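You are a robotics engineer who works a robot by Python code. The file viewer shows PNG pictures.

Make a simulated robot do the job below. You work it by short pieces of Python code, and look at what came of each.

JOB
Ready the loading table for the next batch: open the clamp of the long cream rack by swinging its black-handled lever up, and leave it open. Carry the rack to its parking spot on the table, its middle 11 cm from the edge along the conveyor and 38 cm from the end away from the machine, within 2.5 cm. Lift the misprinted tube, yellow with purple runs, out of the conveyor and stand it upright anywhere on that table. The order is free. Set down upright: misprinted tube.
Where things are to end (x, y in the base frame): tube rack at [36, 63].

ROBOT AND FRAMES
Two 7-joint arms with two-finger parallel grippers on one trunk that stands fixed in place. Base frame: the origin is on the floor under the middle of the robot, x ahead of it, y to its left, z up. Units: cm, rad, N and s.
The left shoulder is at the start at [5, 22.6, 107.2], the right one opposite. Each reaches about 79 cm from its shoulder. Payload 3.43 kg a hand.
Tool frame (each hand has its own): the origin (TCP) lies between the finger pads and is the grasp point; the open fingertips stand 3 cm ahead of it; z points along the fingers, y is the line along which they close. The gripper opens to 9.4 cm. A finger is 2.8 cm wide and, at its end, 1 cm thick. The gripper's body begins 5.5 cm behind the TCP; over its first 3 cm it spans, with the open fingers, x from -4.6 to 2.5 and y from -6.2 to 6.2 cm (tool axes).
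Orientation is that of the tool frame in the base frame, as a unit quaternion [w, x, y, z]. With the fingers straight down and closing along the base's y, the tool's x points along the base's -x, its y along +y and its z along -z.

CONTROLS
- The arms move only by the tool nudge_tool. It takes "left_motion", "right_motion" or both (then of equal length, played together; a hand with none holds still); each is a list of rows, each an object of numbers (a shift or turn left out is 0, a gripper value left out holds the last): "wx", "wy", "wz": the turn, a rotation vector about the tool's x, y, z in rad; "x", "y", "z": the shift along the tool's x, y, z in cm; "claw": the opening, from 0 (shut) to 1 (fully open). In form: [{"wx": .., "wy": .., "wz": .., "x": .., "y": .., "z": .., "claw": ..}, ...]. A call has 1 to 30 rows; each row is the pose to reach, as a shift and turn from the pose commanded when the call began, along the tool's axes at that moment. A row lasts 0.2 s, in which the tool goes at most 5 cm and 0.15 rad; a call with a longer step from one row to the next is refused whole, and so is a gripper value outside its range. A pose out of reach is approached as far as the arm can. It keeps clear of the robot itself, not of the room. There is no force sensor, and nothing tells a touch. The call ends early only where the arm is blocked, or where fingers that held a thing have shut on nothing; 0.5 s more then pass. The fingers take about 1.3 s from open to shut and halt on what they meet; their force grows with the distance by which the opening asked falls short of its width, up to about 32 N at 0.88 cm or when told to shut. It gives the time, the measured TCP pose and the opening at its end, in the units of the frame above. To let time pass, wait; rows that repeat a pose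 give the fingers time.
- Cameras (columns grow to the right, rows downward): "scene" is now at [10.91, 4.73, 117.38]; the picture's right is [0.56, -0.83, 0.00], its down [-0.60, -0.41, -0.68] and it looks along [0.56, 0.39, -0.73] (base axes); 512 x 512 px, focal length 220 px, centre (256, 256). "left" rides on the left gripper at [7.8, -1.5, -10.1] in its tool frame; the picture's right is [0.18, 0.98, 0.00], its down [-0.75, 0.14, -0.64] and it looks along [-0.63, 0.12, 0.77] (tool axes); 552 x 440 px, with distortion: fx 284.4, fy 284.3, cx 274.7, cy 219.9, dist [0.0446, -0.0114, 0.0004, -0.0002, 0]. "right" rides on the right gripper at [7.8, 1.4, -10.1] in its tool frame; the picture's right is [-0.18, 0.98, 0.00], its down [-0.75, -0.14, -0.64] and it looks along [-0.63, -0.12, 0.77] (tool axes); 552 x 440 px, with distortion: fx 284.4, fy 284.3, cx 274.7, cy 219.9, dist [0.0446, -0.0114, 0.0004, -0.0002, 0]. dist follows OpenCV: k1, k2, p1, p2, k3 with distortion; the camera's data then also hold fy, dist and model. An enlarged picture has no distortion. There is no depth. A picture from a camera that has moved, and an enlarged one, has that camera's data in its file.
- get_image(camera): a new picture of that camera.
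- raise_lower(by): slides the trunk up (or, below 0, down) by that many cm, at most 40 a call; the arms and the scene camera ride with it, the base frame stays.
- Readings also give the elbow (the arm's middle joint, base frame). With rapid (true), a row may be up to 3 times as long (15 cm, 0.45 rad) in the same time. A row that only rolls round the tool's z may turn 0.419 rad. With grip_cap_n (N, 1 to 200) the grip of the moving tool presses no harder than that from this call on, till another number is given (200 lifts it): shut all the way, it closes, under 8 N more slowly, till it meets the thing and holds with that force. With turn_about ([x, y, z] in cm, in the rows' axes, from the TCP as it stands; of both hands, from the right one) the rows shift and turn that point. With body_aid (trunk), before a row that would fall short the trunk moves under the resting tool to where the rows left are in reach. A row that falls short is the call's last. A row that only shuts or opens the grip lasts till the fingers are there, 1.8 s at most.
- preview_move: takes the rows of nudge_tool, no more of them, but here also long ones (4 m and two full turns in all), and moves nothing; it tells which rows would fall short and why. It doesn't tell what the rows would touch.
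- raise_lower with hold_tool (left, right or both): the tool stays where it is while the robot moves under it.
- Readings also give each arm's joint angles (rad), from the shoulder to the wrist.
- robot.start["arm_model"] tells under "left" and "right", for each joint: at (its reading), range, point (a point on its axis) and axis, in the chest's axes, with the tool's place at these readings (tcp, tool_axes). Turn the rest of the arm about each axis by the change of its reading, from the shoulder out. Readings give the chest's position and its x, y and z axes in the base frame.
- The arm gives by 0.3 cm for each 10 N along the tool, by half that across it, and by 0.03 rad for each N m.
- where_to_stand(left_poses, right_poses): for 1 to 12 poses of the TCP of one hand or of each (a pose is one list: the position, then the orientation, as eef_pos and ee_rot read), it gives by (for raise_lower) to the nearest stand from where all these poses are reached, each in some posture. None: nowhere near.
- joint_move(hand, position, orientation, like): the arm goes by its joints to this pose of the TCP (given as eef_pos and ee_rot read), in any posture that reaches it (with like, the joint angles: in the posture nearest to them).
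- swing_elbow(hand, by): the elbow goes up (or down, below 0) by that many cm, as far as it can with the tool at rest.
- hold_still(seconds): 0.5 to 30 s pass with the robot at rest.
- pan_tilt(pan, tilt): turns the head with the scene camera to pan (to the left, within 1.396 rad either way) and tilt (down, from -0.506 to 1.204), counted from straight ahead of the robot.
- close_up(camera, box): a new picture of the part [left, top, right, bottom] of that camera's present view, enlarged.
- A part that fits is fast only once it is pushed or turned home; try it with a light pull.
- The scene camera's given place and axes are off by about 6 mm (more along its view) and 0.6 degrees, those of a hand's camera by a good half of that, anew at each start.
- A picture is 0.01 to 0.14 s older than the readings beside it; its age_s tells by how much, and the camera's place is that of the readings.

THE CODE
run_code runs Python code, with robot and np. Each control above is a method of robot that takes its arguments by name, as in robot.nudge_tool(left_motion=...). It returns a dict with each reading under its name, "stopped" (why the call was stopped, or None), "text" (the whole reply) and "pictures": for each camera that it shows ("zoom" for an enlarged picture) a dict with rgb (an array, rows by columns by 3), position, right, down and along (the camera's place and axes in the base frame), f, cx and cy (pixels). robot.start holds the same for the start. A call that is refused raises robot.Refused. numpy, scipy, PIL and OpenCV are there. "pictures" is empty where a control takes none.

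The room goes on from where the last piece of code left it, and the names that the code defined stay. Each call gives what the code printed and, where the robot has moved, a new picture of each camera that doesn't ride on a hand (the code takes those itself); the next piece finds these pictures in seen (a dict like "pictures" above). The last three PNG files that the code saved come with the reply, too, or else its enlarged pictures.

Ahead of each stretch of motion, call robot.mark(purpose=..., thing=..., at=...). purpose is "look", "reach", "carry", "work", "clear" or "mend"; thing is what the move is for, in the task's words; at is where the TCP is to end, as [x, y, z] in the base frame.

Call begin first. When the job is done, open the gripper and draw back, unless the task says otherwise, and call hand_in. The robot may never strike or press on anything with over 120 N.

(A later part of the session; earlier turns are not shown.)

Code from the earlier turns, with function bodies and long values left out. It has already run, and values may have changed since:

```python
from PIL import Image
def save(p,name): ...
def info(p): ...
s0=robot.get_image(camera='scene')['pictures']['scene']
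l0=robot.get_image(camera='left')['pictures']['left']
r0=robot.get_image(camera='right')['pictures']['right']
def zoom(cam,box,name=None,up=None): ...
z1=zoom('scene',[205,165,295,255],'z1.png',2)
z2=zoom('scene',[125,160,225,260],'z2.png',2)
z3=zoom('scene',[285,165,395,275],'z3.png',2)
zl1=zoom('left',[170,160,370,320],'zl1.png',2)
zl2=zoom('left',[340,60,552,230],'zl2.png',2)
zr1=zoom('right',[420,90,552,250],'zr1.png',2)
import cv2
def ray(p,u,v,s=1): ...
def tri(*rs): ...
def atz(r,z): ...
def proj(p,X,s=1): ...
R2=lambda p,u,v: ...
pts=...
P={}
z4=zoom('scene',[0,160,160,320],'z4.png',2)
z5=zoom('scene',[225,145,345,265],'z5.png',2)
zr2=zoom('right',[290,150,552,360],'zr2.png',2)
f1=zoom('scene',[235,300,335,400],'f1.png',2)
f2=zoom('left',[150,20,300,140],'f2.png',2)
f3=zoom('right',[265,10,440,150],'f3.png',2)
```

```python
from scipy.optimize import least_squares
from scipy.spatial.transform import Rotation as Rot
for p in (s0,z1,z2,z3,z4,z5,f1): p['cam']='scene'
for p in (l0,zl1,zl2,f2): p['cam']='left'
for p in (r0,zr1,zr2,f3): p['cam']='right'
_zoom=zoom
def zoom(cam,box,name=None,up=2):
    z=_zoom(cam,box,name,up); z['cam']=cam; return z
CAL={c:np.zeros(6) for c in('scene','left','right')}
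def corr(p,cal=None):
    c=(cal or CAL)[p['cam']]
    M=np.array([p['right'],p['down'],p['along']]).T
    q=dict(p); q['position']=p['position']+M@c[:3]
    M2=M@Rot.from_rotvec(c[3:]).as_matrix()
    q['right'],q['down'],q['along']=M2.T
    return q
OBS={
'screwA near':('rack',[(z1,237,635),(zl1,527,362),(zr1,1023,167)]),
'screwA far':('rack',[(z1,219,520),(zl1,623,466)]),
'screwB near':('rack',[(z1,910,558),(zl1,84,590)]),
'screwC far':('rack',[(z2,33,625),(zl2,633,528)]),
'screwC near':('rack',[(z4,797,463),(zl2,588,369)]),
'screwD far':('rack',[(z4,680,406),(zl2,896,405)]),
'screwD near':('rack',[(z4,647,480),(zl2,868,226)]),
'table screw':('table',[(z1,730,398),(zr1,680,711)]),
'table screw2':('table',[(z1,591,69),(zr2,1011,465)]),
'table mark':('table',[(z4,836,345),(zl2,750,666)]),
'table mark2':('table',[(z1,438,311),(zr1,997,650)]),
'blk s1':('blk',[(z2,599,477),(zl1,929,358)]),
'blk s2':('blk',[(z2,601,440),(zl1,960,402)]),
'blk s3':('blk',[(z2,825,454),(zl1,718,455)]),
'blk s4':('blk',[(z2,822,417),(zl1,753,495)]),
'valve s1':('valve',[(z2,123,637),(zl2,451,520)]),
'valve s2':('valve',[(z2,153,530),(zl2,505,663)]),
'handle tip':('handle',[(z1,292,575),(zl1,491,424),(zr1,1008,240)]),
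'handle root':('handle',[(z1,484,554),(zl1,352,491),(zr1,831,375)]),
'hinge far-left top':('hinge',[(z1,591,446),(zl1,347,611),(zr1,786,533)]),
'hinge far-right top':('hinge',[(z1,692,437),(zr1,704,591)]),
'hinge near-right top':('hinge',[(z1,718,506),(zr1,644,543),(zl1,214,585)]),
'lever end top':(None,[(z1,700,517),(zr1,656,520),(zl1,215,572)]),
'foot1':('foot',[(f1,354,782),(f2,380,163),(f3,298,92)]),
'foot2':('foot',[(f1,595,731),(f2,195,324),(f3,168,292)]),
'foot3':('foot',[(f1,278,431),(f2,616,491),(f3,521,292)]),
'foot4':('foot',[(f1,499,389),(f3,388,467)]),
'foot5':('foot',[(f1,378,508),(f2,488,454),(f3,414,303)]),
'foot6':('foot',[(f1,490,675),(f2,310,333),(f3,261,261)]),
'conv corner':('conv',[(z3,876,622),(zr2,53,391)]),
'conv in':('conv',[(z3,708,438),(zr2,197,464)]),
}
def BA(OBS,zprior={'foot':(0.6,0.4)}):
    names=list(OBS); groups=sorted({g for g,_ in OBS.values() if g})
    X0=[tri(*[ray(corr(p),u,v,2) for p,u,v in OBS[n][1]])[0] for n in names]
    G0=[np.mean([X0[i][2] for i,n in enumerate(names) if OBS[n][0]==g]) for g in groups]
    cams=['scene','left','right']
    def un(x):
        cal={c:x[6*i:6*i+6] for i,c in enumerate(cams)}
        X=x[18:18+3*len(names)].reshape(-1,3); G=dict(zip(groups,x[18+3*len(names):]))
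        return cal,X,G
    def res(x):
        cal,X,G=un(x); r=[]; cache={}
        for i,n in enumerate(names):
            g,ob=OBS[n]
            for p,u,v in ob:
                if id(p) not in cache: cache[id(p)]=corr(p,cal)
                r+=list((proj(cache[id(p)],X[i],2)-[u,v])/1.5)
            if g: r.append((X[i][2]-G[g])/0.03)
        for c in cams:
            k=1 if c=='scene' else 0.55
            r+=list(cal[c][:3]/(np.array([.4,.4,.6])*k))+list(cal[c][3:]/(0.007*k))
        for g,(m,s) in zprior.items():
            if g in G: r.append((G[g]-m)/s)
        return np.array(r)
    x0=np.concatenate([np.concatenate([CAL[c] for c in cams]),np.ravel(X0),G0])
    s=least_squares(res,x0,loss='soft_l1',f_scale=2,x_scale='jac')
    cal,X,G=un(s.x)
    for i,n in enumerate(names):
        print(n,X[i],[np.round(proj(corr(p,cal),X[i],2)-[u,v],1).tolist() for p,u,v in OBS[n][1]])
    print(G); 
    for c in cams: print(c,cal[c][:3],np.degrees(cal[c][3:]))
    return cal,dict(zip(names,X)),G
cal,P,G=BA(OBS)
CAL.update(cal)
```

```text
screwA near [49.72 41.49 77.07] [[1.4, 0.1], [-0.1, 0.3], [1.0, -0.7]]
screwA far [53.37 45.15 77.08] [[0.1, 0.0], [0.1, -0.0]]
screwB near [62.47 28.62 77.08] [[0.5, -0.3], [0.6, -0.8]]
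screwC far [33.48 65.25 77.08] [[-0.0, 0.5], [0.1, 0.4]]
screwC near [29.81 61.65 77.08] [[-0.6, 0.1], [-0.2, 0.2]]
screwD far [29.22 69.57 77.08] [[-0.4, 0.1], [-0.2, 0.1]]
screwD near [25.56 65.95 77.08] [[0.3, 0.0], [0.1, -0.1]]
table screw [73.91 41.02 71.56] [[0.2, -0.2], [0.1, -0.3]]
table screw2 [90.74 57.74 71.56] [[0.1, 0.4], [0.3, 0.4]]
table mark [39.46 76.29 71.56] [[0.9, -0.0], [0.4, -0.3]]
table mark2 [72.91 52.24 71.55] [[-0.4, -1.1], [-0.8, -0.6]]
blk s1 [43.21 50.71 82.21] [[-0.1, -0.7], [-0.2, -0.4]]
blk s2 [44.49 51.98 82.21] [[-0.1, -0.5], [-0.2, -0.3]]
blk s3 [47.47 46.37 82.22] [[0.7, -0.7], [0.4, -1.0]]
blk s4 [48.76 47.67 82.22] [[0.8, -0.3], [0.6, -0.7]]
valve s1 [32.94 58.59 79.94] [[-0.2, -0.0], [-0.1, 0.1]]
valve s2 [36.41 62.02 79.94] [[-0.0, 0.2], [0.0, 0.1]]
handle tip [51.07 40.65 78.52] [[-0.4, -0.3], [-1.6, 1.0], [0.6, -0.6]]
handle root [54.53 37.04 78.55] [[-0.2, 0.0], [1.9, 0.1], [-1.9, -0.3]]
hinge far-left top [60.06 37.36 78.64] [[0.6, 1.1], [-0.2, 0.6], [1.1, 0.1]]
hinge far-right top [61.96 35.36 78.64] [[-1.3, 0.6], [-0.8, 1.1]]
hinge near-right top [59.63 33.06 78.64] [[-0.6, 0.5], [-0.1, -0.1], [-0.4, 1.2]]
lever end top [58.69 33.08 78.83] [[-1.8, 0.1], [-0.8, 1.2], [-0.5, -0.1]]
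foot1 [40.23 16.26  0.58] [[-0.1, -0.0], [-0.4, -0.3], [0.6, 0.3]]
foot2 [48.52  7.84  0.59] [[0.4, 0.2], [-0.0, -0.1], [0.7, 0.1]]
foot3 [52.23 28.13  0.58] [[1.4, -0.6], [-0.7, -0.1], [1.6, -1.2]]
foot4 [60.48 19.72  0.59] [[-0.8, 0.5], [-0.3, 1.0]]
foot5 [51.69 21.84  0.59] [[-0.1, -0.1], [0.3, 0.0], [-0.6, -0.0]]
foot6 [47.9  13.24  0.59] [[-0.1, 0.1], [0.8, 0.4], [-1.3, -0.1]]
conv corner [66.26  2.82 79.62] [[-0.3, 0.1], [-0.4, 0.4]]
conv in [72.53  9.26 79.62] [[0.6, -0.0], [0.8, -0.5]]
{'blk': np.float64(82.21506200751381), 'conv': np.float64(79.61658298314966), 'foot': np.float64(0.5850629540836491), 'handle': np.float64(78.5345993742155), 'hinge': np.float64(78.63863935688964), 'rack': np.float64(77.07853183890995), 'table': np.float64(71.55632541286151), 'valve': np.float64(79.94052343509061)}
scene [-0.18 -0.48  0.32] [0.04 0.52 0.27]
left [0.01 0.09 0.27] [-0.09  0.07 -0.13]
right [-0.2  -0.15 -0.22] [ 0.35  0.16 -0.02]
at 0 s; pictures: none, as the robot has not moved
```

```python
RC=lambda p,u,v,s=2: ray(corr(p),u,v,s)
d=P['screwB near']-P['screwD near']; print('rack dir',np.degrees(np.arctan2(d[1],d[0])))
zt=71.56; zr=77.08
cL=atz(RC(z4,399,153),zt); cR=atz(RC(z5,756,153),zt); print('table far corners',cL,cR,np.linalg.norm(cL-cR))
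d=cR-cL; th=np.arctan2(d[1],d[0]); print('table dir',np.degrees(th))
U=np.array([np.cos(th),np.sin(th),0]); N=np.array([-U[1],U[0],0]); Z=np.array([0,0,1.])
T=lambda X: np.array([np.dot(X,U),np.dot(X,N),X[2]])
B=lambda a,b,c: a*U+b*N+c*Z
for k in P: print(k,T(P[k]))
print('corners',T(cL),T(cR),'left edge',T(atz(RC(z4,60,577),zt)),'right edge',T(atz(RC(z3,632,418),zt)))
for nm,p,u,v,z in [('rack L mid',z4,444,467,zr),('rack R mid',z5,725,526,zr),('rack far edge',z1,500,450,zr),('rack far edge',z4,700,378,zr),('rack near edge',zl2,800,158,zr),('rack near edge',zl1,800,150,zr),
 ('screwE far',z4,535,421,zr),('screwE near',z4,494,497,zr),('screwF far',z5,627,492,zr),('screwF near',z5,672,571,zr),
 ('far wall far edge',z1,500,657,79.62),('far wall near edge',z1,500,686,79.62),('far wall far edge',zl2,600,207,79.62),('near wall far edge',z1,500,945,79.62),('near wall near edge',z1,500,965,79.62),
 ('ctrl base L',z2,615,380,zt),('ctrl base R',z1,290,318,zt),('ctrl base R2',z1,363,268,zt),
 ('cable',z5,200,195,zt),('cable',z5,320,340,zt),('cable',z5,420,378,zt),('cable',z5,535,410,zt),('cable',z5,620,396,zt),('cable',z5,805,386,zt),
 ('blk top',zl1,657,447,82.2),('blk top',zl1,727,531,82.2),('blk top',zl1,1026,396,82.2),('blk top',zl1,962,304,82.2),
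 ('blk plate',z2,566,668,77.5),('blk plate',z2,927,628,77.5),('blk plate',z2,912,507,77.5),
 ]:
    print(nm,T(atz(RC(p,u,v),z)))
print('target',T(np.array([36,63,0.])))
# tube rim
rimS=[(329,222),(345,190),(400,170),(440,168),(500,176),(560,203),(598,250),(590,283),(550,303),(500,307),(430,297),(370,272),(340,247)]
rimR=[(315,450),(323,422),(350,392),(400,372),(325,474),(350,492),(385,498),(420,494),(450,484)]
def rr(x):
    out=[]
    for p,L in((z3,rimS),(zr2,rimR)):
        for u,v in L: out.append(np.linalg.norm(atz(RC(p,u,v),x[2])[:2]-x[:2])-x[3])
    return out
s=least_squares(rr,[58,15,90,3.5]);print('tube',s.x,T(s.x[:3]),np.round(s.fun,2))
tube=s.x.copy()
for zz in (64,65,66,67,68,69,70,71):
    print(zz,[round(np.linalg.norm(atz(RC(z3,u,v),zz)[:2]-tube[:2]),2) for u,v in [(300,957),(250,950),(350,941),(215,932)]])
```

```text
rack dir -45.32114272052536
table far corners [ 36.39 117.57  71.56] [112.83  40.12  71.56] 108.81524713768741
table dir -45.38036606599876
screwA near [ 5.39 64.53 77.07]
screwA far [ 5.35 69.7  77.08]
screwB near [23.51 64.57 77.08]
screwC far [-22.93  69.66  77.08]
screwC near [-22.94  64.52  77.08]
screwD far [-28.99  69.67  77.08]
screwD near [-28.99  64.51  77.08]
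table screw [22.72 81.42 71.56]
table screw2 [ 22.64 105.15  71.56]
table mark [-26.58  81.67  71.56]
table mark2 [14.03 88.59 71.55]
blk s1 [-5.74 66.37 82.21]
blk s2 [-5.75 68.18 82.21]
blk s3 [ 0.34 66.36 82.22]
blk s4 [ 0.32 68.19 82.22]
valve s1 [-18.56  64.6   79.94]
valve s2 [-18.57  69.48  79.94]
handle tip [ 6.93 64.9  78.52]
handle root [11.94 64.83 78.55]
hinge far-left top [15.6  68.99 78.64]
hinge far-right top [18.35 68.94 78.64]
hinge near-right top [18.35 65.66 78.64]
lever end top [17.68 65.01 78.83]
foot1 [16.68 40.06  0.58]
foot2 [28.5  40.04  0.59]
foot3 [16.66 56.93  0.58]
foot4 [28.44 56.9   0.59]
foot5 [20.77 52.13  0.59]
foot6 [24.22 43.4   0.59]
conv corner [44.53 49.14 79.62]
conv in [44.35 58.13 79.62]
corners [-58.12 108.49  71.56] [ 50.69 108.49  71.56] left edge [-57.87  69.52  71.56] right edge [50.66 69.76 71.56]
rack L mid [-37.88  67.05  77.08]
rack R mid [32.42 66.93 77.08]
rack far edge [13.48 71.63 77.08]
rack far edge [-28.62  71.73  77.08]
rack near edge [-27.94  62.05  77.08]
rack near edge [-4.86 62.44 77.08]
screwE far [-35.08  69.73  77.08]
screwE near [-35.07  64.55  77.08]
screwF far [29.53 69.76 77.08]
screwF near [29.52 64.57 77.08]
far wall far edge [11.44 59.2  79.62]
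far wall near edge [11.25 58.11 79.62]
far wall far edge [-23.23  59.19  79.62]
near wall far edge [ 9.8  49.47 79.62]
near wall near edge [ 9.7  48.87 79.62]
ctrl base L [-8.38 89.18 71.56]
ctrl base R [ 8.97 89.   71.56]
ctrl base R2 [11.86 91.83 71.56]
cable [ 19.4  109.    71.56]
cable [22.57 92.83 71.56]
cable [26.45 88.55 71.56]
cable [30.96 84.86 71.56]
cable [35.18 85.32 71.56]
cable [43.95 84.59 71.56]
blk top [ 1.56 65.25 82.2 ]
blk top [ 1.66 69.06 82.2 ]
blk top [-7.23 68.94 82.2 ]
blk top [-7.16 65.26 82.2 ]
blk plate [-7.66 64.34 77.5 ]
blk plate [ 2.36 64.3  77.5 ]
blk plate [ 2.29 70.31 77.5 ]
target [-19.56  69.88   0.  ]
tube [60.17 15.68 90.53  3.31] [31.11 53.84 90.53] [ 0.    0.02  0.01  0.01  0.04 -0.06 -0.05  0.08  0.1   0.02 -0.04 -0.05 -0.02 -0.04 -0.04  0.05 -0.01 -0.05  0.    0.01  0.    0.02]
64 [np.float64(1.76), np.float64(1.19), np.float64(3.04), np.float64(1.63)]
65 [np.float64(2.33), np.float64(2.1), np.float64(2.97), np.float64(2.22)]
66 [np.float64(3.07), np.float64(3.01), np.float64(3.2), np.float64(2.99)]
67 [np.float64(3.89), np.float64(3.92), np.float64(3.66), np.float64(3.82)]
68 [np.float64(4.75), np.float64(4.84), np.float64(4.29), np.float64(4.69)]
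69 [np.float64(5.63), np.float64(5.75), np.float64(5.02), np.float64(5.57)]
70 [np.float64(6.52), np.float64(6.66), np.float64(5.81), np.float64(6.46)]
71 [np.float64(7.41), np.float64(7.57), np.float64(6.64), np.float64(7.36)]
at 0 s; pictures: none, as the robot has not moved
```

```python
from scipy.spatial.transform import Slerp
from scipy.interpolate import CubicSpline, PchipInterpolator
def q2R(q): return Rot.from_quat([q[1],q[2],q[3],q[0]])
def R2q(R): q=R.as_quat(); return [float(q[3]),float(q[0]),float(q[1]),float(q[2])]
last=robot.start
cmd=[np.array(last['left_eef_pos'],float),q2R(last['left_ee_rot'])]
def rows_of(poses,base=None):
    p0,R0=base or cmd; rows=[]
    for ps in poses:
        p,R=ps[0],ps[1]
        d=R0.inv().apply(np.array(p)-p0); w=(R0.inv()*R).as_rotvec()
        r=dict(x=float(d[0]),y=float(d[1]),z=float(d[2]),wx=float(w[0]),wy=float(w[1]),wz=float(w[2]))
        if len(ps)>2 and ps[2] is not None: r['claw']=float(np.clip(ps[2],0,1))
        rows.append(r)
    return rows
def report(r):
    p=np.array(r['left_eef_pos']);R=q2R(r['left_ee_rot'])
    print('stopped',r['stopped'],'t',r['clock'],'tcp',p,'T',T(p),'err',T(p-cmd[0]),'roterr deg',np.degrees(T((R*cmd[1].inv()).as_rotvec())),'grip',r['left_grip_width'])
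    print(' q',r['left_joint angles'],'elbow',r['left_elbow'],'chest',r['chest position'])
def go(poses,**kw):
    global last
    r=robot.nudge_tool(left_motion=rows_of(poses),**kw)
    cmd[0]=np.array(poses[-1][0],float);cmd[1]=poses[-1][1]
    last=r; report(r)
    if r['stopped']: print(r['text'])
    return r
def ease(n,a=0.3):
    t=np.linspace(0,1,2001); v=np.minimum(1,np.minimum(t,1-t)/a); v=np.sin(v*np.pi/2)
    s=np.cumsum(v); s=(s-s[0])/(s[-1]-s[0]); return np.interp(np.arange(1,n+1)/n,t,s)
def bez(ctrl,R0,R1,n,c0=None,c1=None,rspan=(0,1),cspan=(0,1)):
    ctrl=np.array(ctrl,float); from math import comb
    t=np.linspace(0,1,400); k=len(ctrl)-1
    C=sum(comb(k,i)*((1-t)**(k-i)*t**i)[:,None]*ctrl[i] for i in range(k+1))
    L=np.r_[0,np.cumsum(np.linalg.norm(np.diff(C,axis=0),axis=1))]; L/=L[-1]
    out=[]; w=(R0.inv()*R1).as_rotvec()
    for s in ease(n):
        p=np.array([np.interp(s,L,C[:,j]) for j in range(3)])
        f=np.clip((s-rspan[0])/(rspan[1]-rspan[0]),0,1)
        g=np.clip((s-cspan[0])/(cspan[1]-cspan[0]),0,1)
        out.append((p,R0*Rot.from_rotvec(w*f),None if c0 is None else c0+(c1-c0)*g))
    return out
def steps(poses,base=None):
    pr=base or cmd; a=[];b=[]
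    for ps in poses:
        a.append(np.linalg.norm(ps[0]-pr[0])); b.append((pr[1].inv()*ps[1]).magnitude()); pr=ps
    print('rows',len(poses),'max step',round(max(a),2),round(max(b),3))
Rdown=Rot.from_matrix(np.array([-U,N,-Z]).T)
lean=lambda deg: Rot.from_rotvec(N*np.radians(deg))*Rdown   # + leans wrist to +u
print(T(lean(30).apply([0,0,-1])))
# lever poses after the carry
for du,dn,nm in((0,0,'now'),(-17.05,2.95,'parked')):
    piv=B(17.0+du,64.87+dn,78.3)
    g0=B(9.0+du,64.87+dn,78.53); Rg=lean(-20); t0=g0-Rg.apply([0,0,2.2])
    for a in (0,30,45,60,75,90,100,110):
        Q=Rot.from_rotvec(N*np.radians(a)); p=piv+Q.apply(t0-piv); R=Q*Rg
        w=p-R.apply([0,0,19])
        r=robot.where_to_stand(left_poses=[list(map(float,p))+R2q(R)])
        print(nm,a,T(p),'wrist',T(w),round(np.linalg.norm(w-[5,22.6,107.2]),1),r['text'][:150].replace('\n',' | '))
```

```text
[ 0.5  -0.    0.87]
now 0 [ 8.25 64.87 80.6 ] wrist [ 1.75 64.87 98.45] 48.4 by: 0.0
now 30 [10.57 64.87 84.67] wrist [ 13.87  64.87 103.38] 52.7 by: 0.0
now 45 [12.44 64.87 86.11] wrist [ 20.47  64.87 103.33] 56.3 by: 0.0
now 60 [14.61 64.87 87.03] wrist [ 26.83  64.87 101.58] 60.4 by: None
now 75 [16.95 64.87 87.35] wrist [32.52 64.87 98.25] 64.6 by: None
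now 90 [19.3  64.87 87.05] wrist [37.15 64.87 93.55] 68.7 by: None
now 100 [20.78 64.87 86.52] wrist [39.49 64.87 89.82] 71.3 by: None
now 110 [22.15 64.87 85.74] wrist [41.15 64.87 85.74] 73.6 by: None
parked 0 [-8.8  67.82 80.6 ] wrist [-15.3   67.82  98.45] 49.2 by: 0.0
parked 30 [-6.48 67.82 84.67] wrist [ -3.18  67.82 103.38] 49.4 by: 0.0
parked 45 [-4.61 67.82 86.11] wrist [  3.42  67.82 103.33] 51.1 by: 0.0
parked 60 [-2.44 67.82 87.03] wrist [  9.78  67.82 101.58] 53.6 by: 0.0
parked 75 [-0.1  67.82 87.35] wrist [15.47 67.82 98.25] 56.6 by: 0.0
parked 90 [ 2.25 67.82 87.05] wrist [20.1  67.82 93.55] 60.0 by: None
parked 100 [ 3.73 67.82 86.52] wrist [22.44 67.82 89.82] 62.2 by: None
parked 110 [ 5.1  67.82 85.74] wrist [24.1  67.82 85.74] 64.4 by: None
at 0 s; pictures: scene
```

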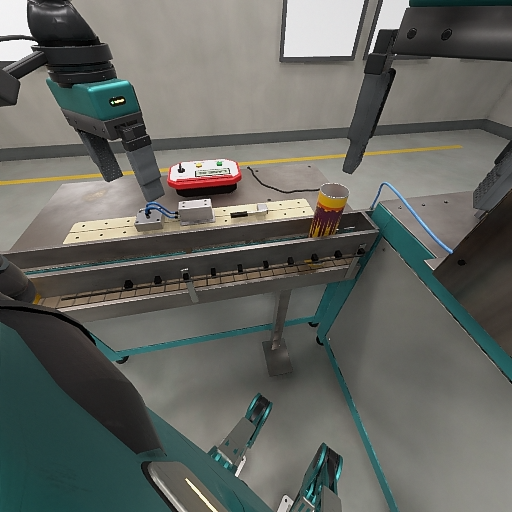

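```python
from PIL import ImageDraw
def overlay(p,segs,name,s=2):
    im=Image.fromarray(np.asarray(p['rgb']).astype(np.uint8)); im=im.resize((im.width*s,im.height*s),Image.LANCZOS)
    d=ImageDraw.Draw(im); q=corr(p)
    for sg in segs:
        pts=[tuple(proj(q,X,s)) for X in sg]
        if len(pts)==1: d.ellipse([pts[0][0]-3,pts[0][1]-3,pts[0][0]+3,pts[0][1]+3],outline=(0,255,0))
        else: d.line(pts,fill=(255,0,0),width=1)
    im.save(name)
def fingers(r,side='left'):
    p=np.array(r[side+'_eef_pos']);R=q2R(r[side+'_ee_rot']);w=r[side+'_grip_width']/2
    S=[]
    for sg in(-1,1):
        S.append([p+R.apply(v) for v in[(-1.4,sg*w,-3),(-1.4,sg*w,3),(1.4,sg*w,3),(1.4,sg*w,-3)]])
        S.append([p+R.apply(v) for v in[(-1.4,sg*w,3),(-1.4,sg*(w+1),3),(1.4,sg*(w+1),3),(1.4,sg*w,3)]])
        S.append([p+R.apply((0,sg*w,0))])
    return S
g1=zoom('scene',[60,100,180,220]); overlay(g1,fingers(robot.start),'g1.png')
overlay(l0,fingers(robot.start),'g2.png')
g3=zoom('scene',[0,0,200,200],'g3.png')
```

```text
at 0 s; pictures: g1.png, g2.png, g3.png
```

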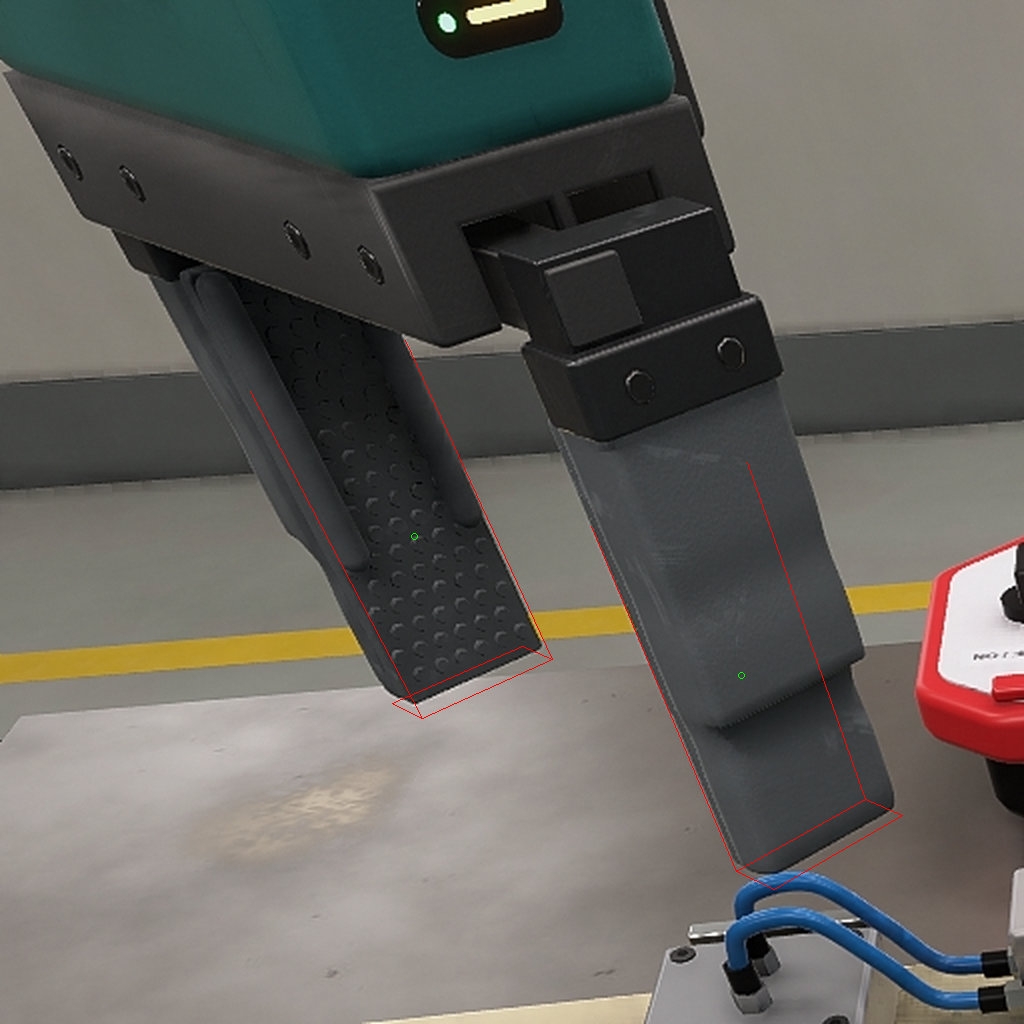

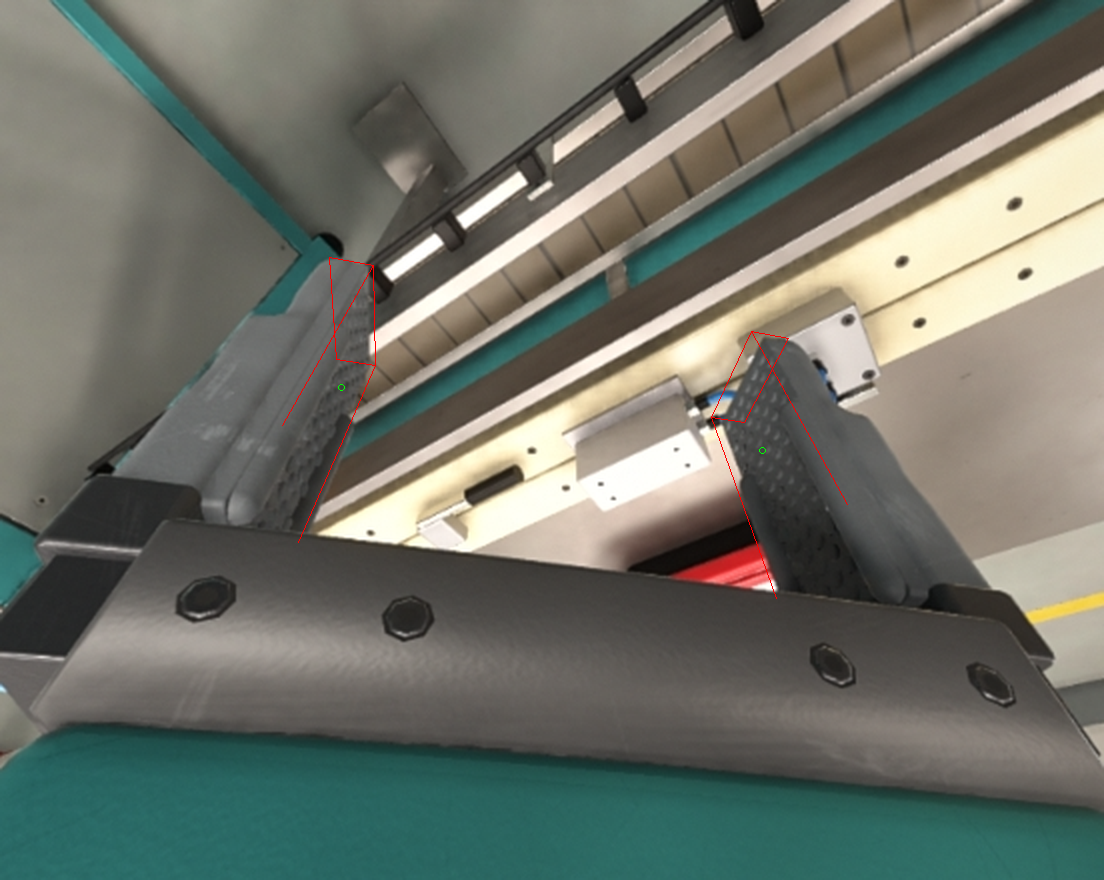

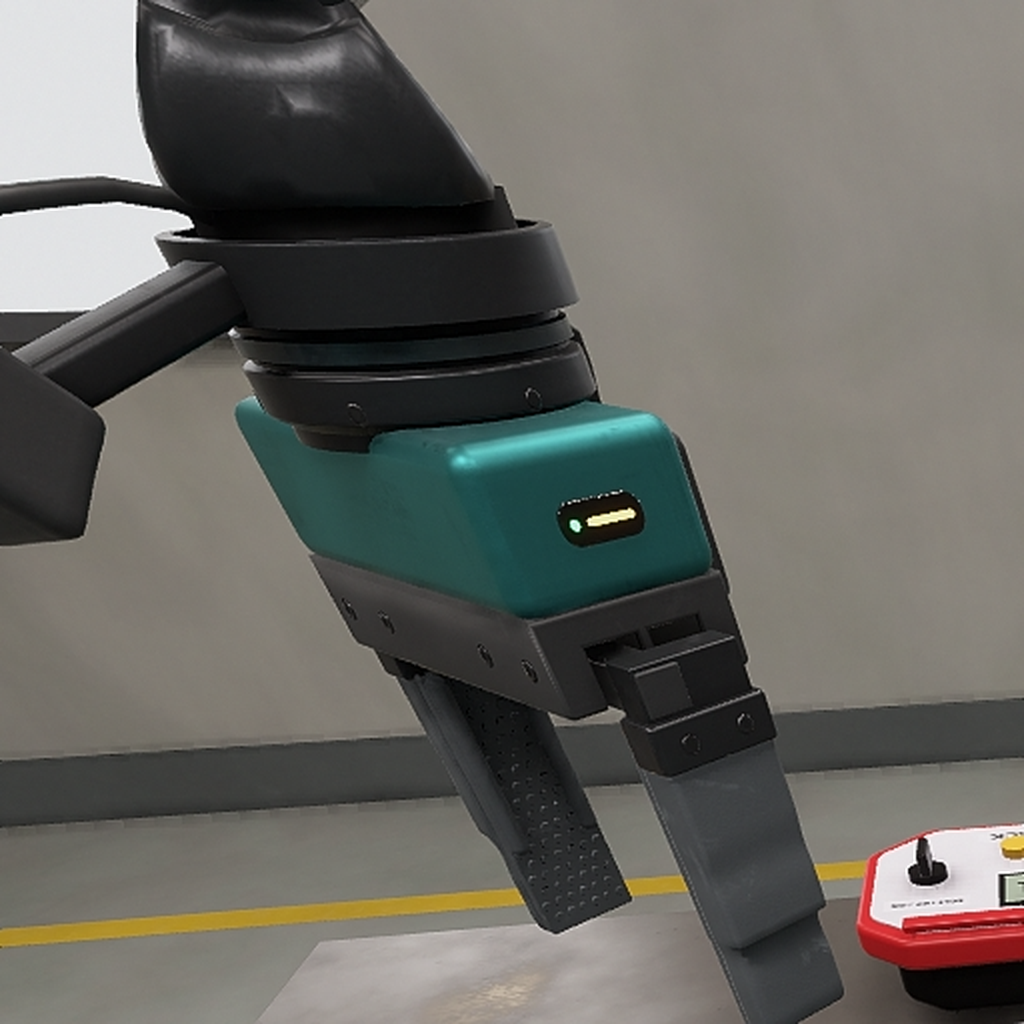

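```python
pre=B(-2.8,67.15,87.0)
p0=cmd[0]
poses=bez([p0,p0+0.55*(pre-p0)*[1,1,0.2],pre+[0,0,7],pre],cmd[1],Rdown,11,1.0,0.75,rspan=(0,0.8),cspan=(0,0.8))
steps(poses)
ext=poses+[(B(-2.8,67.15,81.0),Rdown),(B(-2.8,67.15,84),Rdown),(B(-19.7,70,84),Rdown),(B(-19.7,70,81),Rdown)]
pv=robot.preview_move(left_motion=rows_of(ext)); print(pv['text'])
```

```text
rows 11 max step 3.27 0.115
every row is in reach
at 0 s; pictures: scene
```

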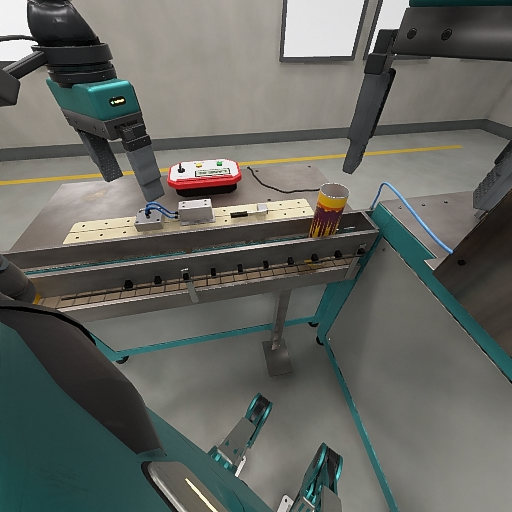

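```python
L=lambda v:[float(round(x,2)) for x in v]
def pic(cam):
    p=robot.get_image(camera=cam)['pictures'][cam]; p['cam']=cam; return p
robot.mark(purpose='reach',thing='long cream rack',at=L(B(-2.8,67.15,81.0)))
r=go(poses)
blk=[[B(1.6,65.25,82.2),B(1.6,69.05,82.2),B(-7.2,69.05,82.2),B(-7.2,65.25,82.2),B(1.6,65.25,82.2)]]
l1=pic('left'); overlay(l1,blk+[[P[k]] for k in P if 'foot' not in k and (P[k]-l1['position'])@l1['along']>3],'l1.png')
a1=zoom('left',[140,90,440,330],'a1.png')
a2=zoom('scene',[140,140,260,260],'a2.png')
```

```text
stopped None t 2.6 tcp [45.69 48.89 87.06] T [-2.71 66.86 87.06] err [ 0.09 -0.29  0.06] roterr deg [-0.34  0.23 -0.16] grip 7.12
 q [-0.846, 2.094, 0.428, 1.386, 2.028, -1.19, -0.745] elbow [17.72, 48.37, 116.27] chest [0.02, 0.02, 107.14]
at 3 s; pictures: scene, l1.png, a1.png, a2.png
```

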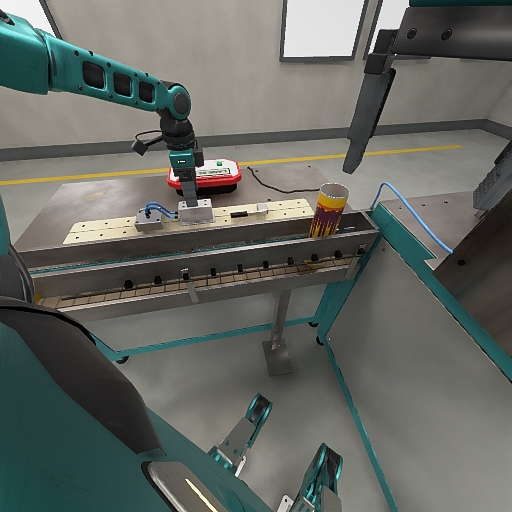

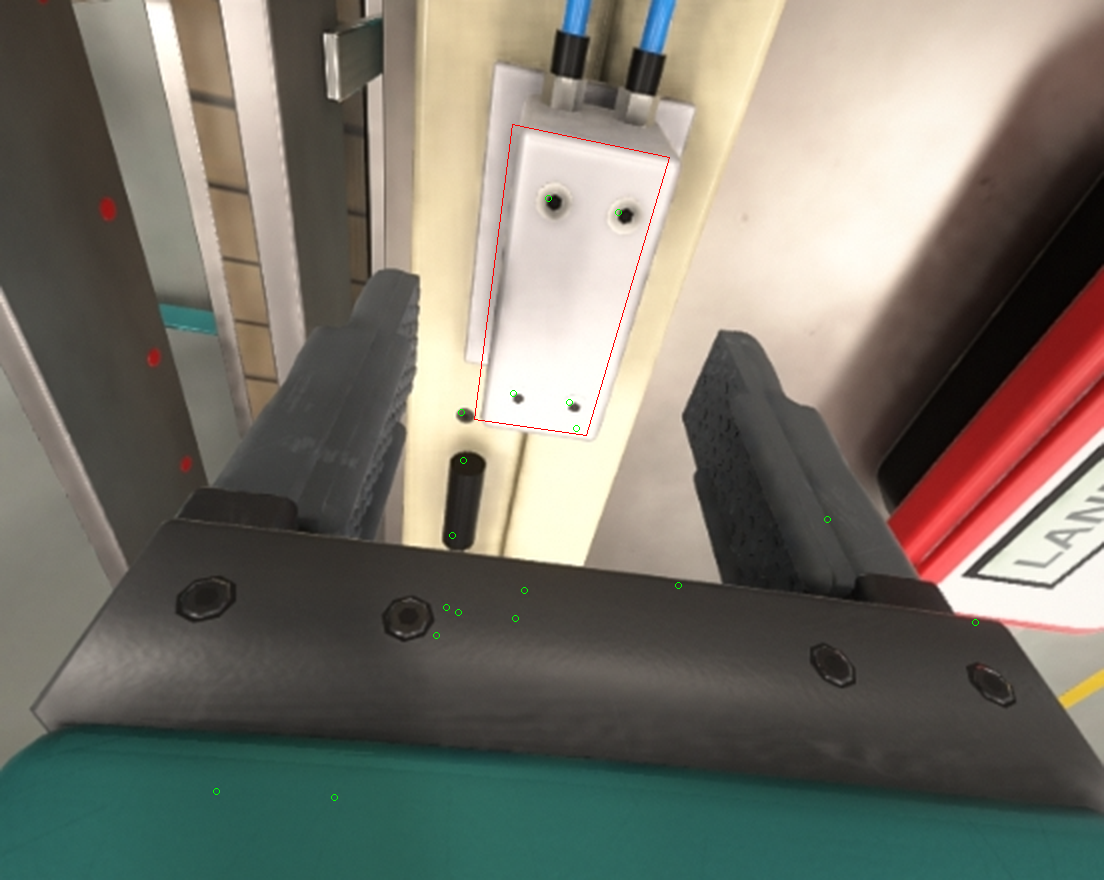

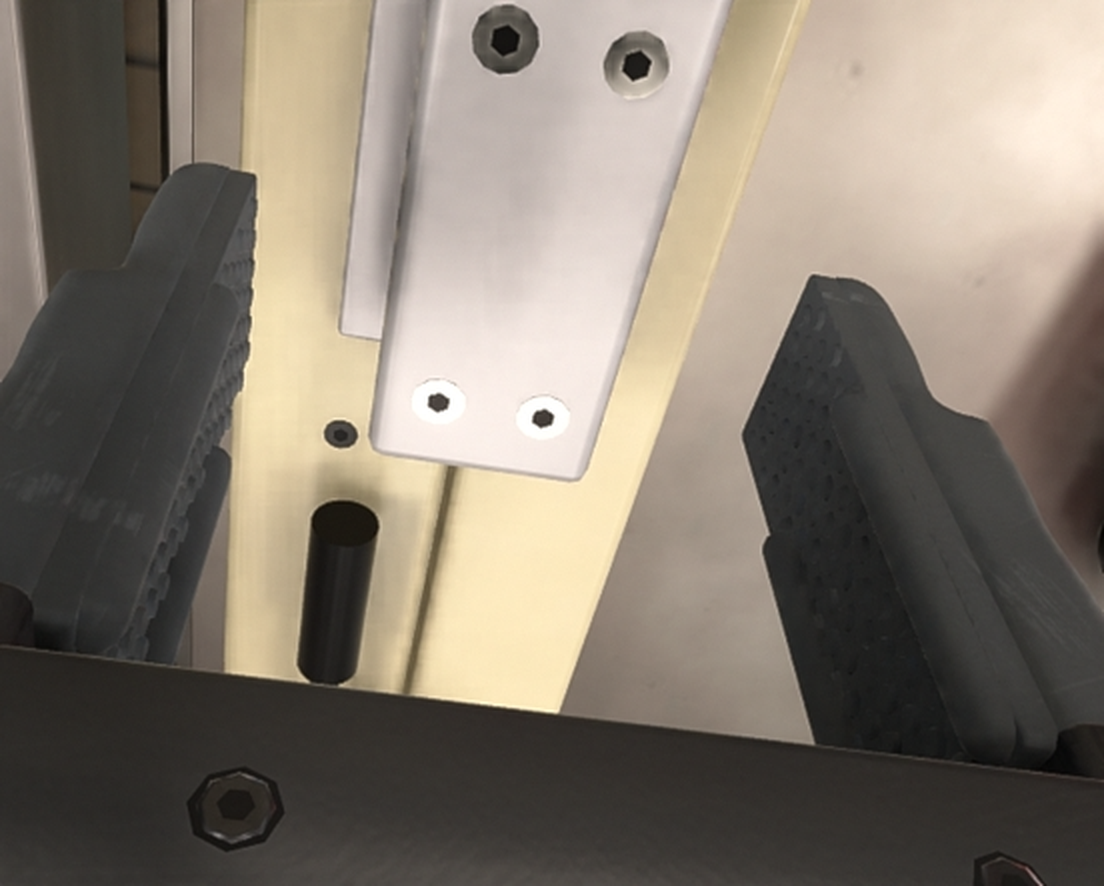

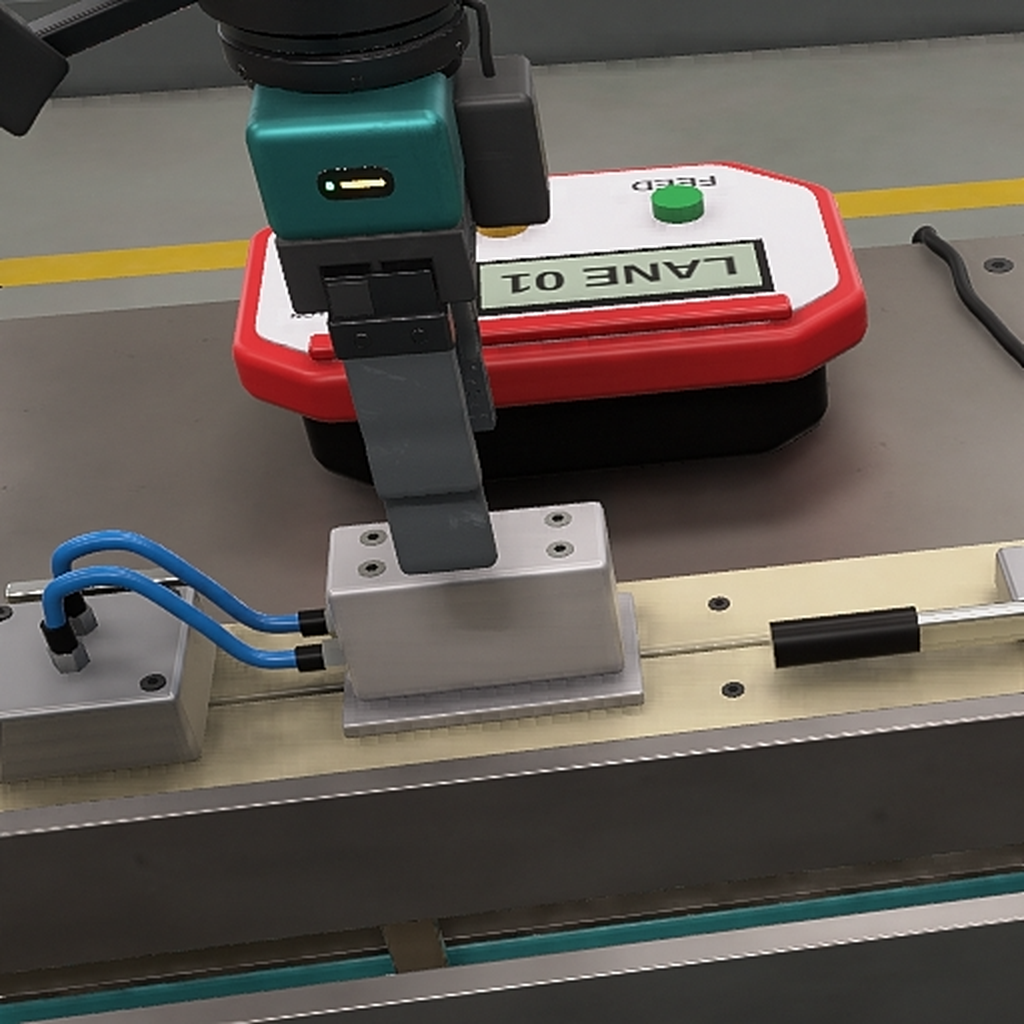

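```python
OBS['blk s1'][1].append((a1,505,39)); OBS['blk s2'][1].append((a1,636,65)); OBS['blk s3'][1].append((a1,438,402)); OBS['blk s4'][1].append((a1,543,418))
OBS['screwA near'][1].append((a1,340,434)); OBS['handle tip'][1].append((a1,345,523))
cal,P,G=BA(OBS); CAL.update(cal)
for k in P:
    if 'foot' not in k: print(k,T(P[k]))
bc=np.mean([P['blk s%d'%i] for i in(1,2,3,4)],axis=0); print('block centre',bc,T(bc))
print('plate corner',T(tri(RC(a1,340,333),RC(z2,927,628),RC(zl1,613,321))[0]))
```

```text
screwA near [49.91 41.32 77.26] [[1.8, -0.0], [-0.7, 0.5], [1.1, -0.8], [0.2, -0.7]]
screwA far [53.56 44.98 77.26] [[0.0, 0.1], [0.0, 0.1]]
screwB near [62.64 28.52 77.26] [[0.3, -0.2], [0.3, -0.5]]
screwC far [33.75 64.95 77.26] [[-0.1, 0.4], [0.0, 0.3]]
screwC near [30.1  61.36 77.26] [[-0.5, -0.1], [-0.2, 0.1]]
screwD far [29.52 69.24 77.26] [[-0.5, -0.0], [-0.2, 0.1]]
screwD near [25.87 65.63 77.26] [[0.3, -0.2], [0.1, -0.2]]
table screw [74.11 40.88 71.76] [[0.2, -0.2], [0.1, -0.2]]
table screw2 [91.01 57.61 71.76] [[-0.1, 0.4], [0.1, 0.5]]
table mark [39.73 75.97 71.76] [[0.7, -0.0], [0.3, -0.2]]
table mark2 [73.12 52.07 71.76] [[-0.5, -1.1], [-0.8, -0.6]]
blk s1 [43.39 50.49 82.37] [[-0.8, -0.4], [0.2, -1.0], [0.1, 0.7]]
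blk s2 [44.68 51.77 82.37] [[-0.4, -0.5], [0.3, -0.3], [-0.2, 0.4]]
blk s3 [47.66 46.17 82.38] [[1.0, -0.9], [0.1, -0.6], [-0.0, -0.6]]
blk s4 [48.96 47.47 82.39] [[1.3, -0.6], [0.2, -0.1], [-0.0, -0.9]]
valve s1 [33.2  58.32 80.1 ] [[-0.0, -0.2], [-0.1, -0.1]]
valve s2 [36.66 61.75 80.1 ] [[0.1, 0.2], [0.1, 0.1]]
handle tip [51.28 40.52 78.66] [[-0.2, -0.2], [-1.1, 1.3], [0.6, -0.5], [-0.3, 0.0]]
handle root [54.73 36.91 78.7 ] [[-0.1, 0.3], [2.1, 0.3], [-2.0, -0.3]]
hinge far-left top [60.24 37.23 78.8 ] [[0.6, 1.3], [-0.2, 0.9], [1.1, 0.0]]
hinge far-right top [62.14 35.24 78.81] [[-1.4, 0.6], [-0.8, 1.2]]
hinge near-right top [59.8  32.94 78.8 ] [[-0.6, 0.7], [-0.1, -0.2], [-0.5, 1.5]]
lever end top [58.87 32.97 78.99] [[-1.8, 0.3], [-0.7, 1.1], [-0.5, 0.1]]
foot1 [40.75 16.26  0.69] [[0.1, -0.1], [-0.3, -0.5], [0.6, 0.4]]
foot2 [49.04  7.84  0.69] [[0.5, 0.1], [-0.0, -0.4], [0.8, 0.2]]
foot3 [52.76 28.11  0.68] [[1.5, -0.5], [-0.6, -0.1], [1.5, -1.2]]
foot4 [61.   19.7   0.69] [[-0.8, 0.6], [-0.2, 1.0]]
foot5 [52.22 21.82  0.69] [[0.0, -0.1], [0.4, -0.0], [-0.5, -0.0]]
foot6 [48.42 13.23  0.69] [[-0.0, 0.1], [0.9, 0.2], [-1.2, -0.1]]
conv corner [66.37  2.8  79.8 ] [[-0.3, 0.1], [-0.4, 0.4]]
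conv in [72.66  9.21 79.79] [[0.6, 0.0], [0.9, -0.4]]
{'blk': np.float64(82.37657234134673), 'conv': np.float64(79.79490594446789), 'foot': np.float64(0.6860698352722298), 'handle': np.float64(78.67992069748786), 'hinge': np.float64(78.80371425740032), 'rack': np.float64(77.25706613857221), 'table': np.float64(71.75971551023382), 'valve': np.float64(80.10159632218469)}
scene [-0.1  -0.53  0.52] [0.18 0.63 0.26]
left [-0.21  0.19  0.49] [-0.26  0.1  -0.11]
right [-0.17 -0.13 -0.08] [0.15 0.15 0.06]
screwA near [ 5.65 64.55 77.26]
screwA far [ 5.61 69.72 77.26]
screwB near [23.69 64.62 77.26]
screwC far [-22.52  69.64  77.26]
screwC near [-22.53  64.52  77.26]
screwD far [-28.55  69.64  77.26]
screwD near [-28.54  64.51  77.26]
table screw [22.96 81.47 71.76]
table screw2 [ 22.92 105.24  71.76]
table mark [-26.16  81.64  71.76]
table mark2 [14.3  88.62 71.76]
blk s1 [-5.47 66.35 82.37]
blk s2 [-5.46 68.17 82.37]
blk s3 [ 0.61 66.35 82.38]
blk s4 [ 0.6  68.19 82.39]
valve s1 [-18.19  64.6   80.1 ]
valve s2 [-18.2   69.46  80.1 ]
handle tip [ 7.18 64.96 78.66]
handle root [12.16 64.88 78.7 ]
hinge far-left top [15.82 69.03 78.8 ]
hinge far-right top [18.57 68.98 78.81]
hinge near-right top [18.56 65.71 78.8 ]
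lever end top [17.88 65.06 78.99]
conv corner [44.63 49.21 79.8 ]
conv in [44.48 58.19 79.79]
block centre [46.17 48.97 82.38] [-2.43 67.26 82.38]
plate corner [ 2.58 64.34 77.66]
at 3 s; pictures: none, as the robot has not moved
```

```python
gp=B(-2.55,67.4,81.2)
robot.mark(purpose='reach',thing='long cream rack',at=L(gp))
poses=bez([cmd[0],gp],cmd[1],Rdown,4,0.75,0.6)+[(gp,Rdown,0.0)]
r=go(poses)
l2=pic('left'); overlay(l2,[],'l2.png')
a2=zoom('scene',[140,140,260,260],'a2.png')
```

```text
stopped None t 4.9 tcp [46.01 48.67 81.33] T [-2.33 66.93 81.33] err [ 0.22 -0.47  0.13] roterr deg [-0.26  0.02  0.2 ] grip 4.46
 q [-1.03, 2.122, 0.454, 1.344, 2.044, -1.049, -0.752] elbow [20.07, 47.98, 114.26] chest [-0.07, -0.19, 107.2]
at 5 s; pictures: scene, l2.png, a2.png
```

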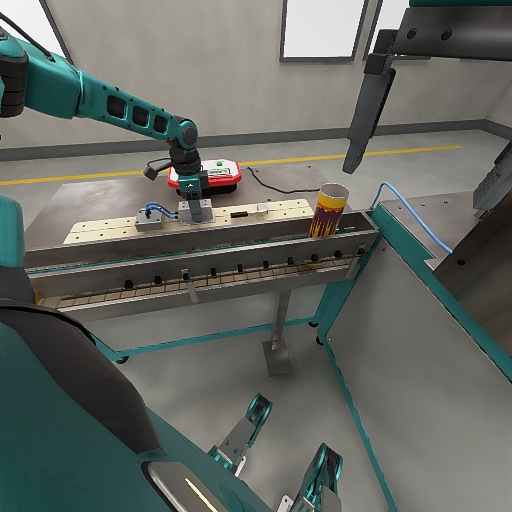

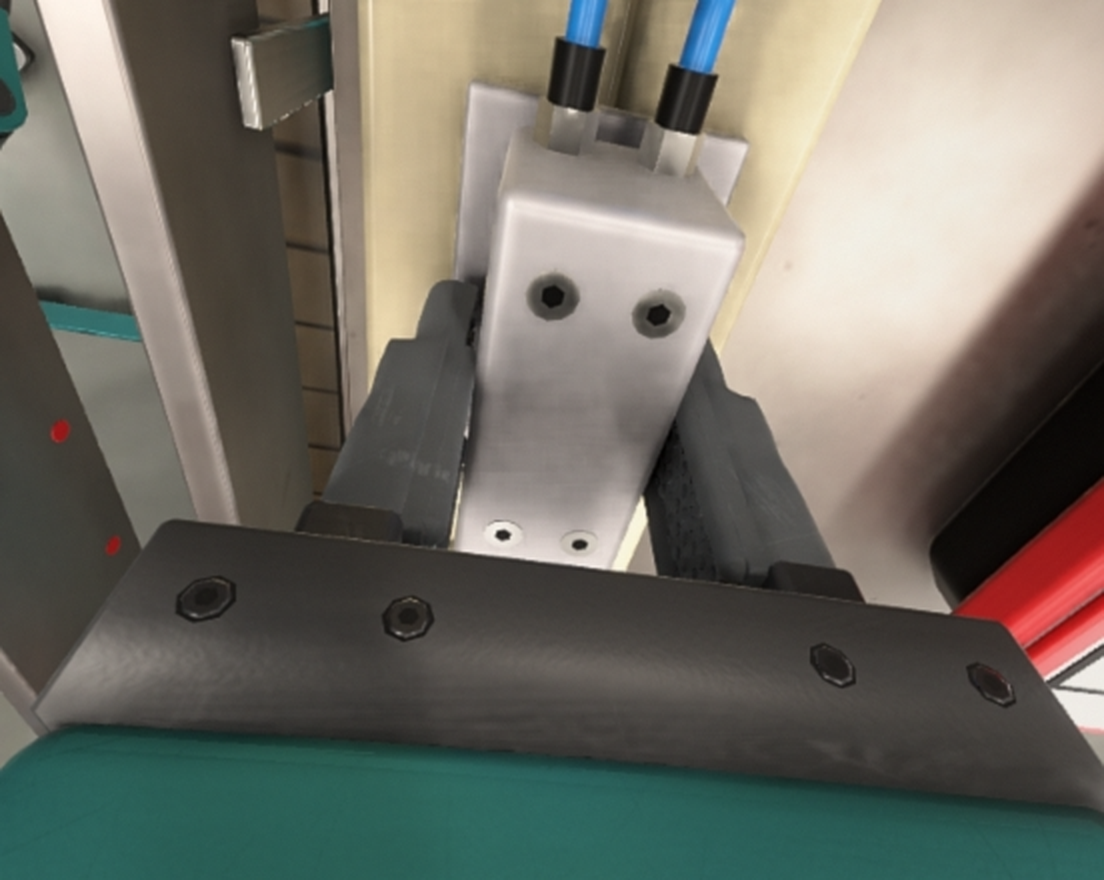

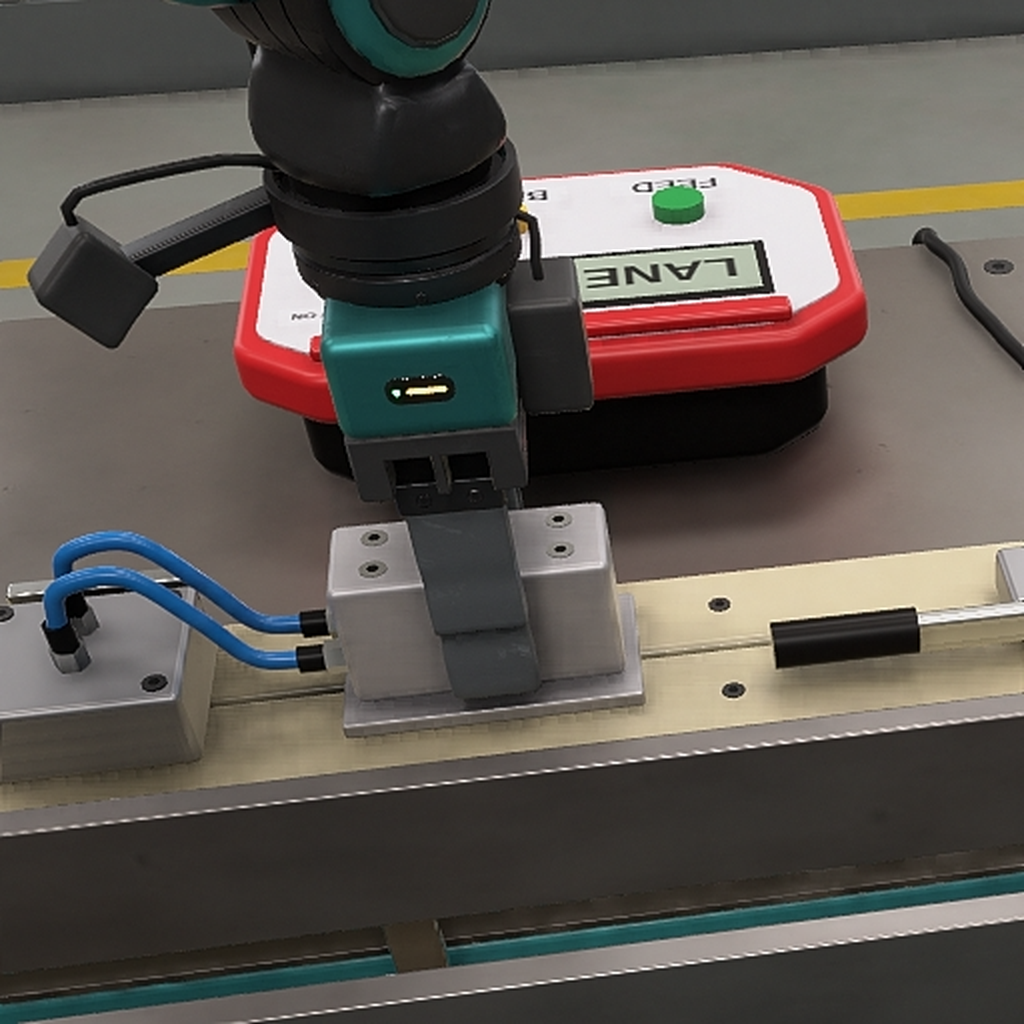

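```python
rr_=robot.get_image(camera='left'); print(rr_['text'])
a1=zoom('left',[160,100,420,310]); overlay(a1,fingers(last),'a1.png')
a3=zoom('scene',[165,185,225,245],'a3.png')
for u,v in [(552,296),(658,315),(502,535),(579,544),(503,192),(745,238)]: print(T(atz(RC(l2,u,v),82.38)))
```

```text
taken
[-5.29 66.28 82.38]
[-5.29 68.1  82.38]
[ 0.83 66.28 82.38]
[ 0.8  68.11 82.38]
[-6.75 65.26 82.38]
[-6.78 69.01 82.38]
at 5 s; pictures: a1.png, a3.png
```

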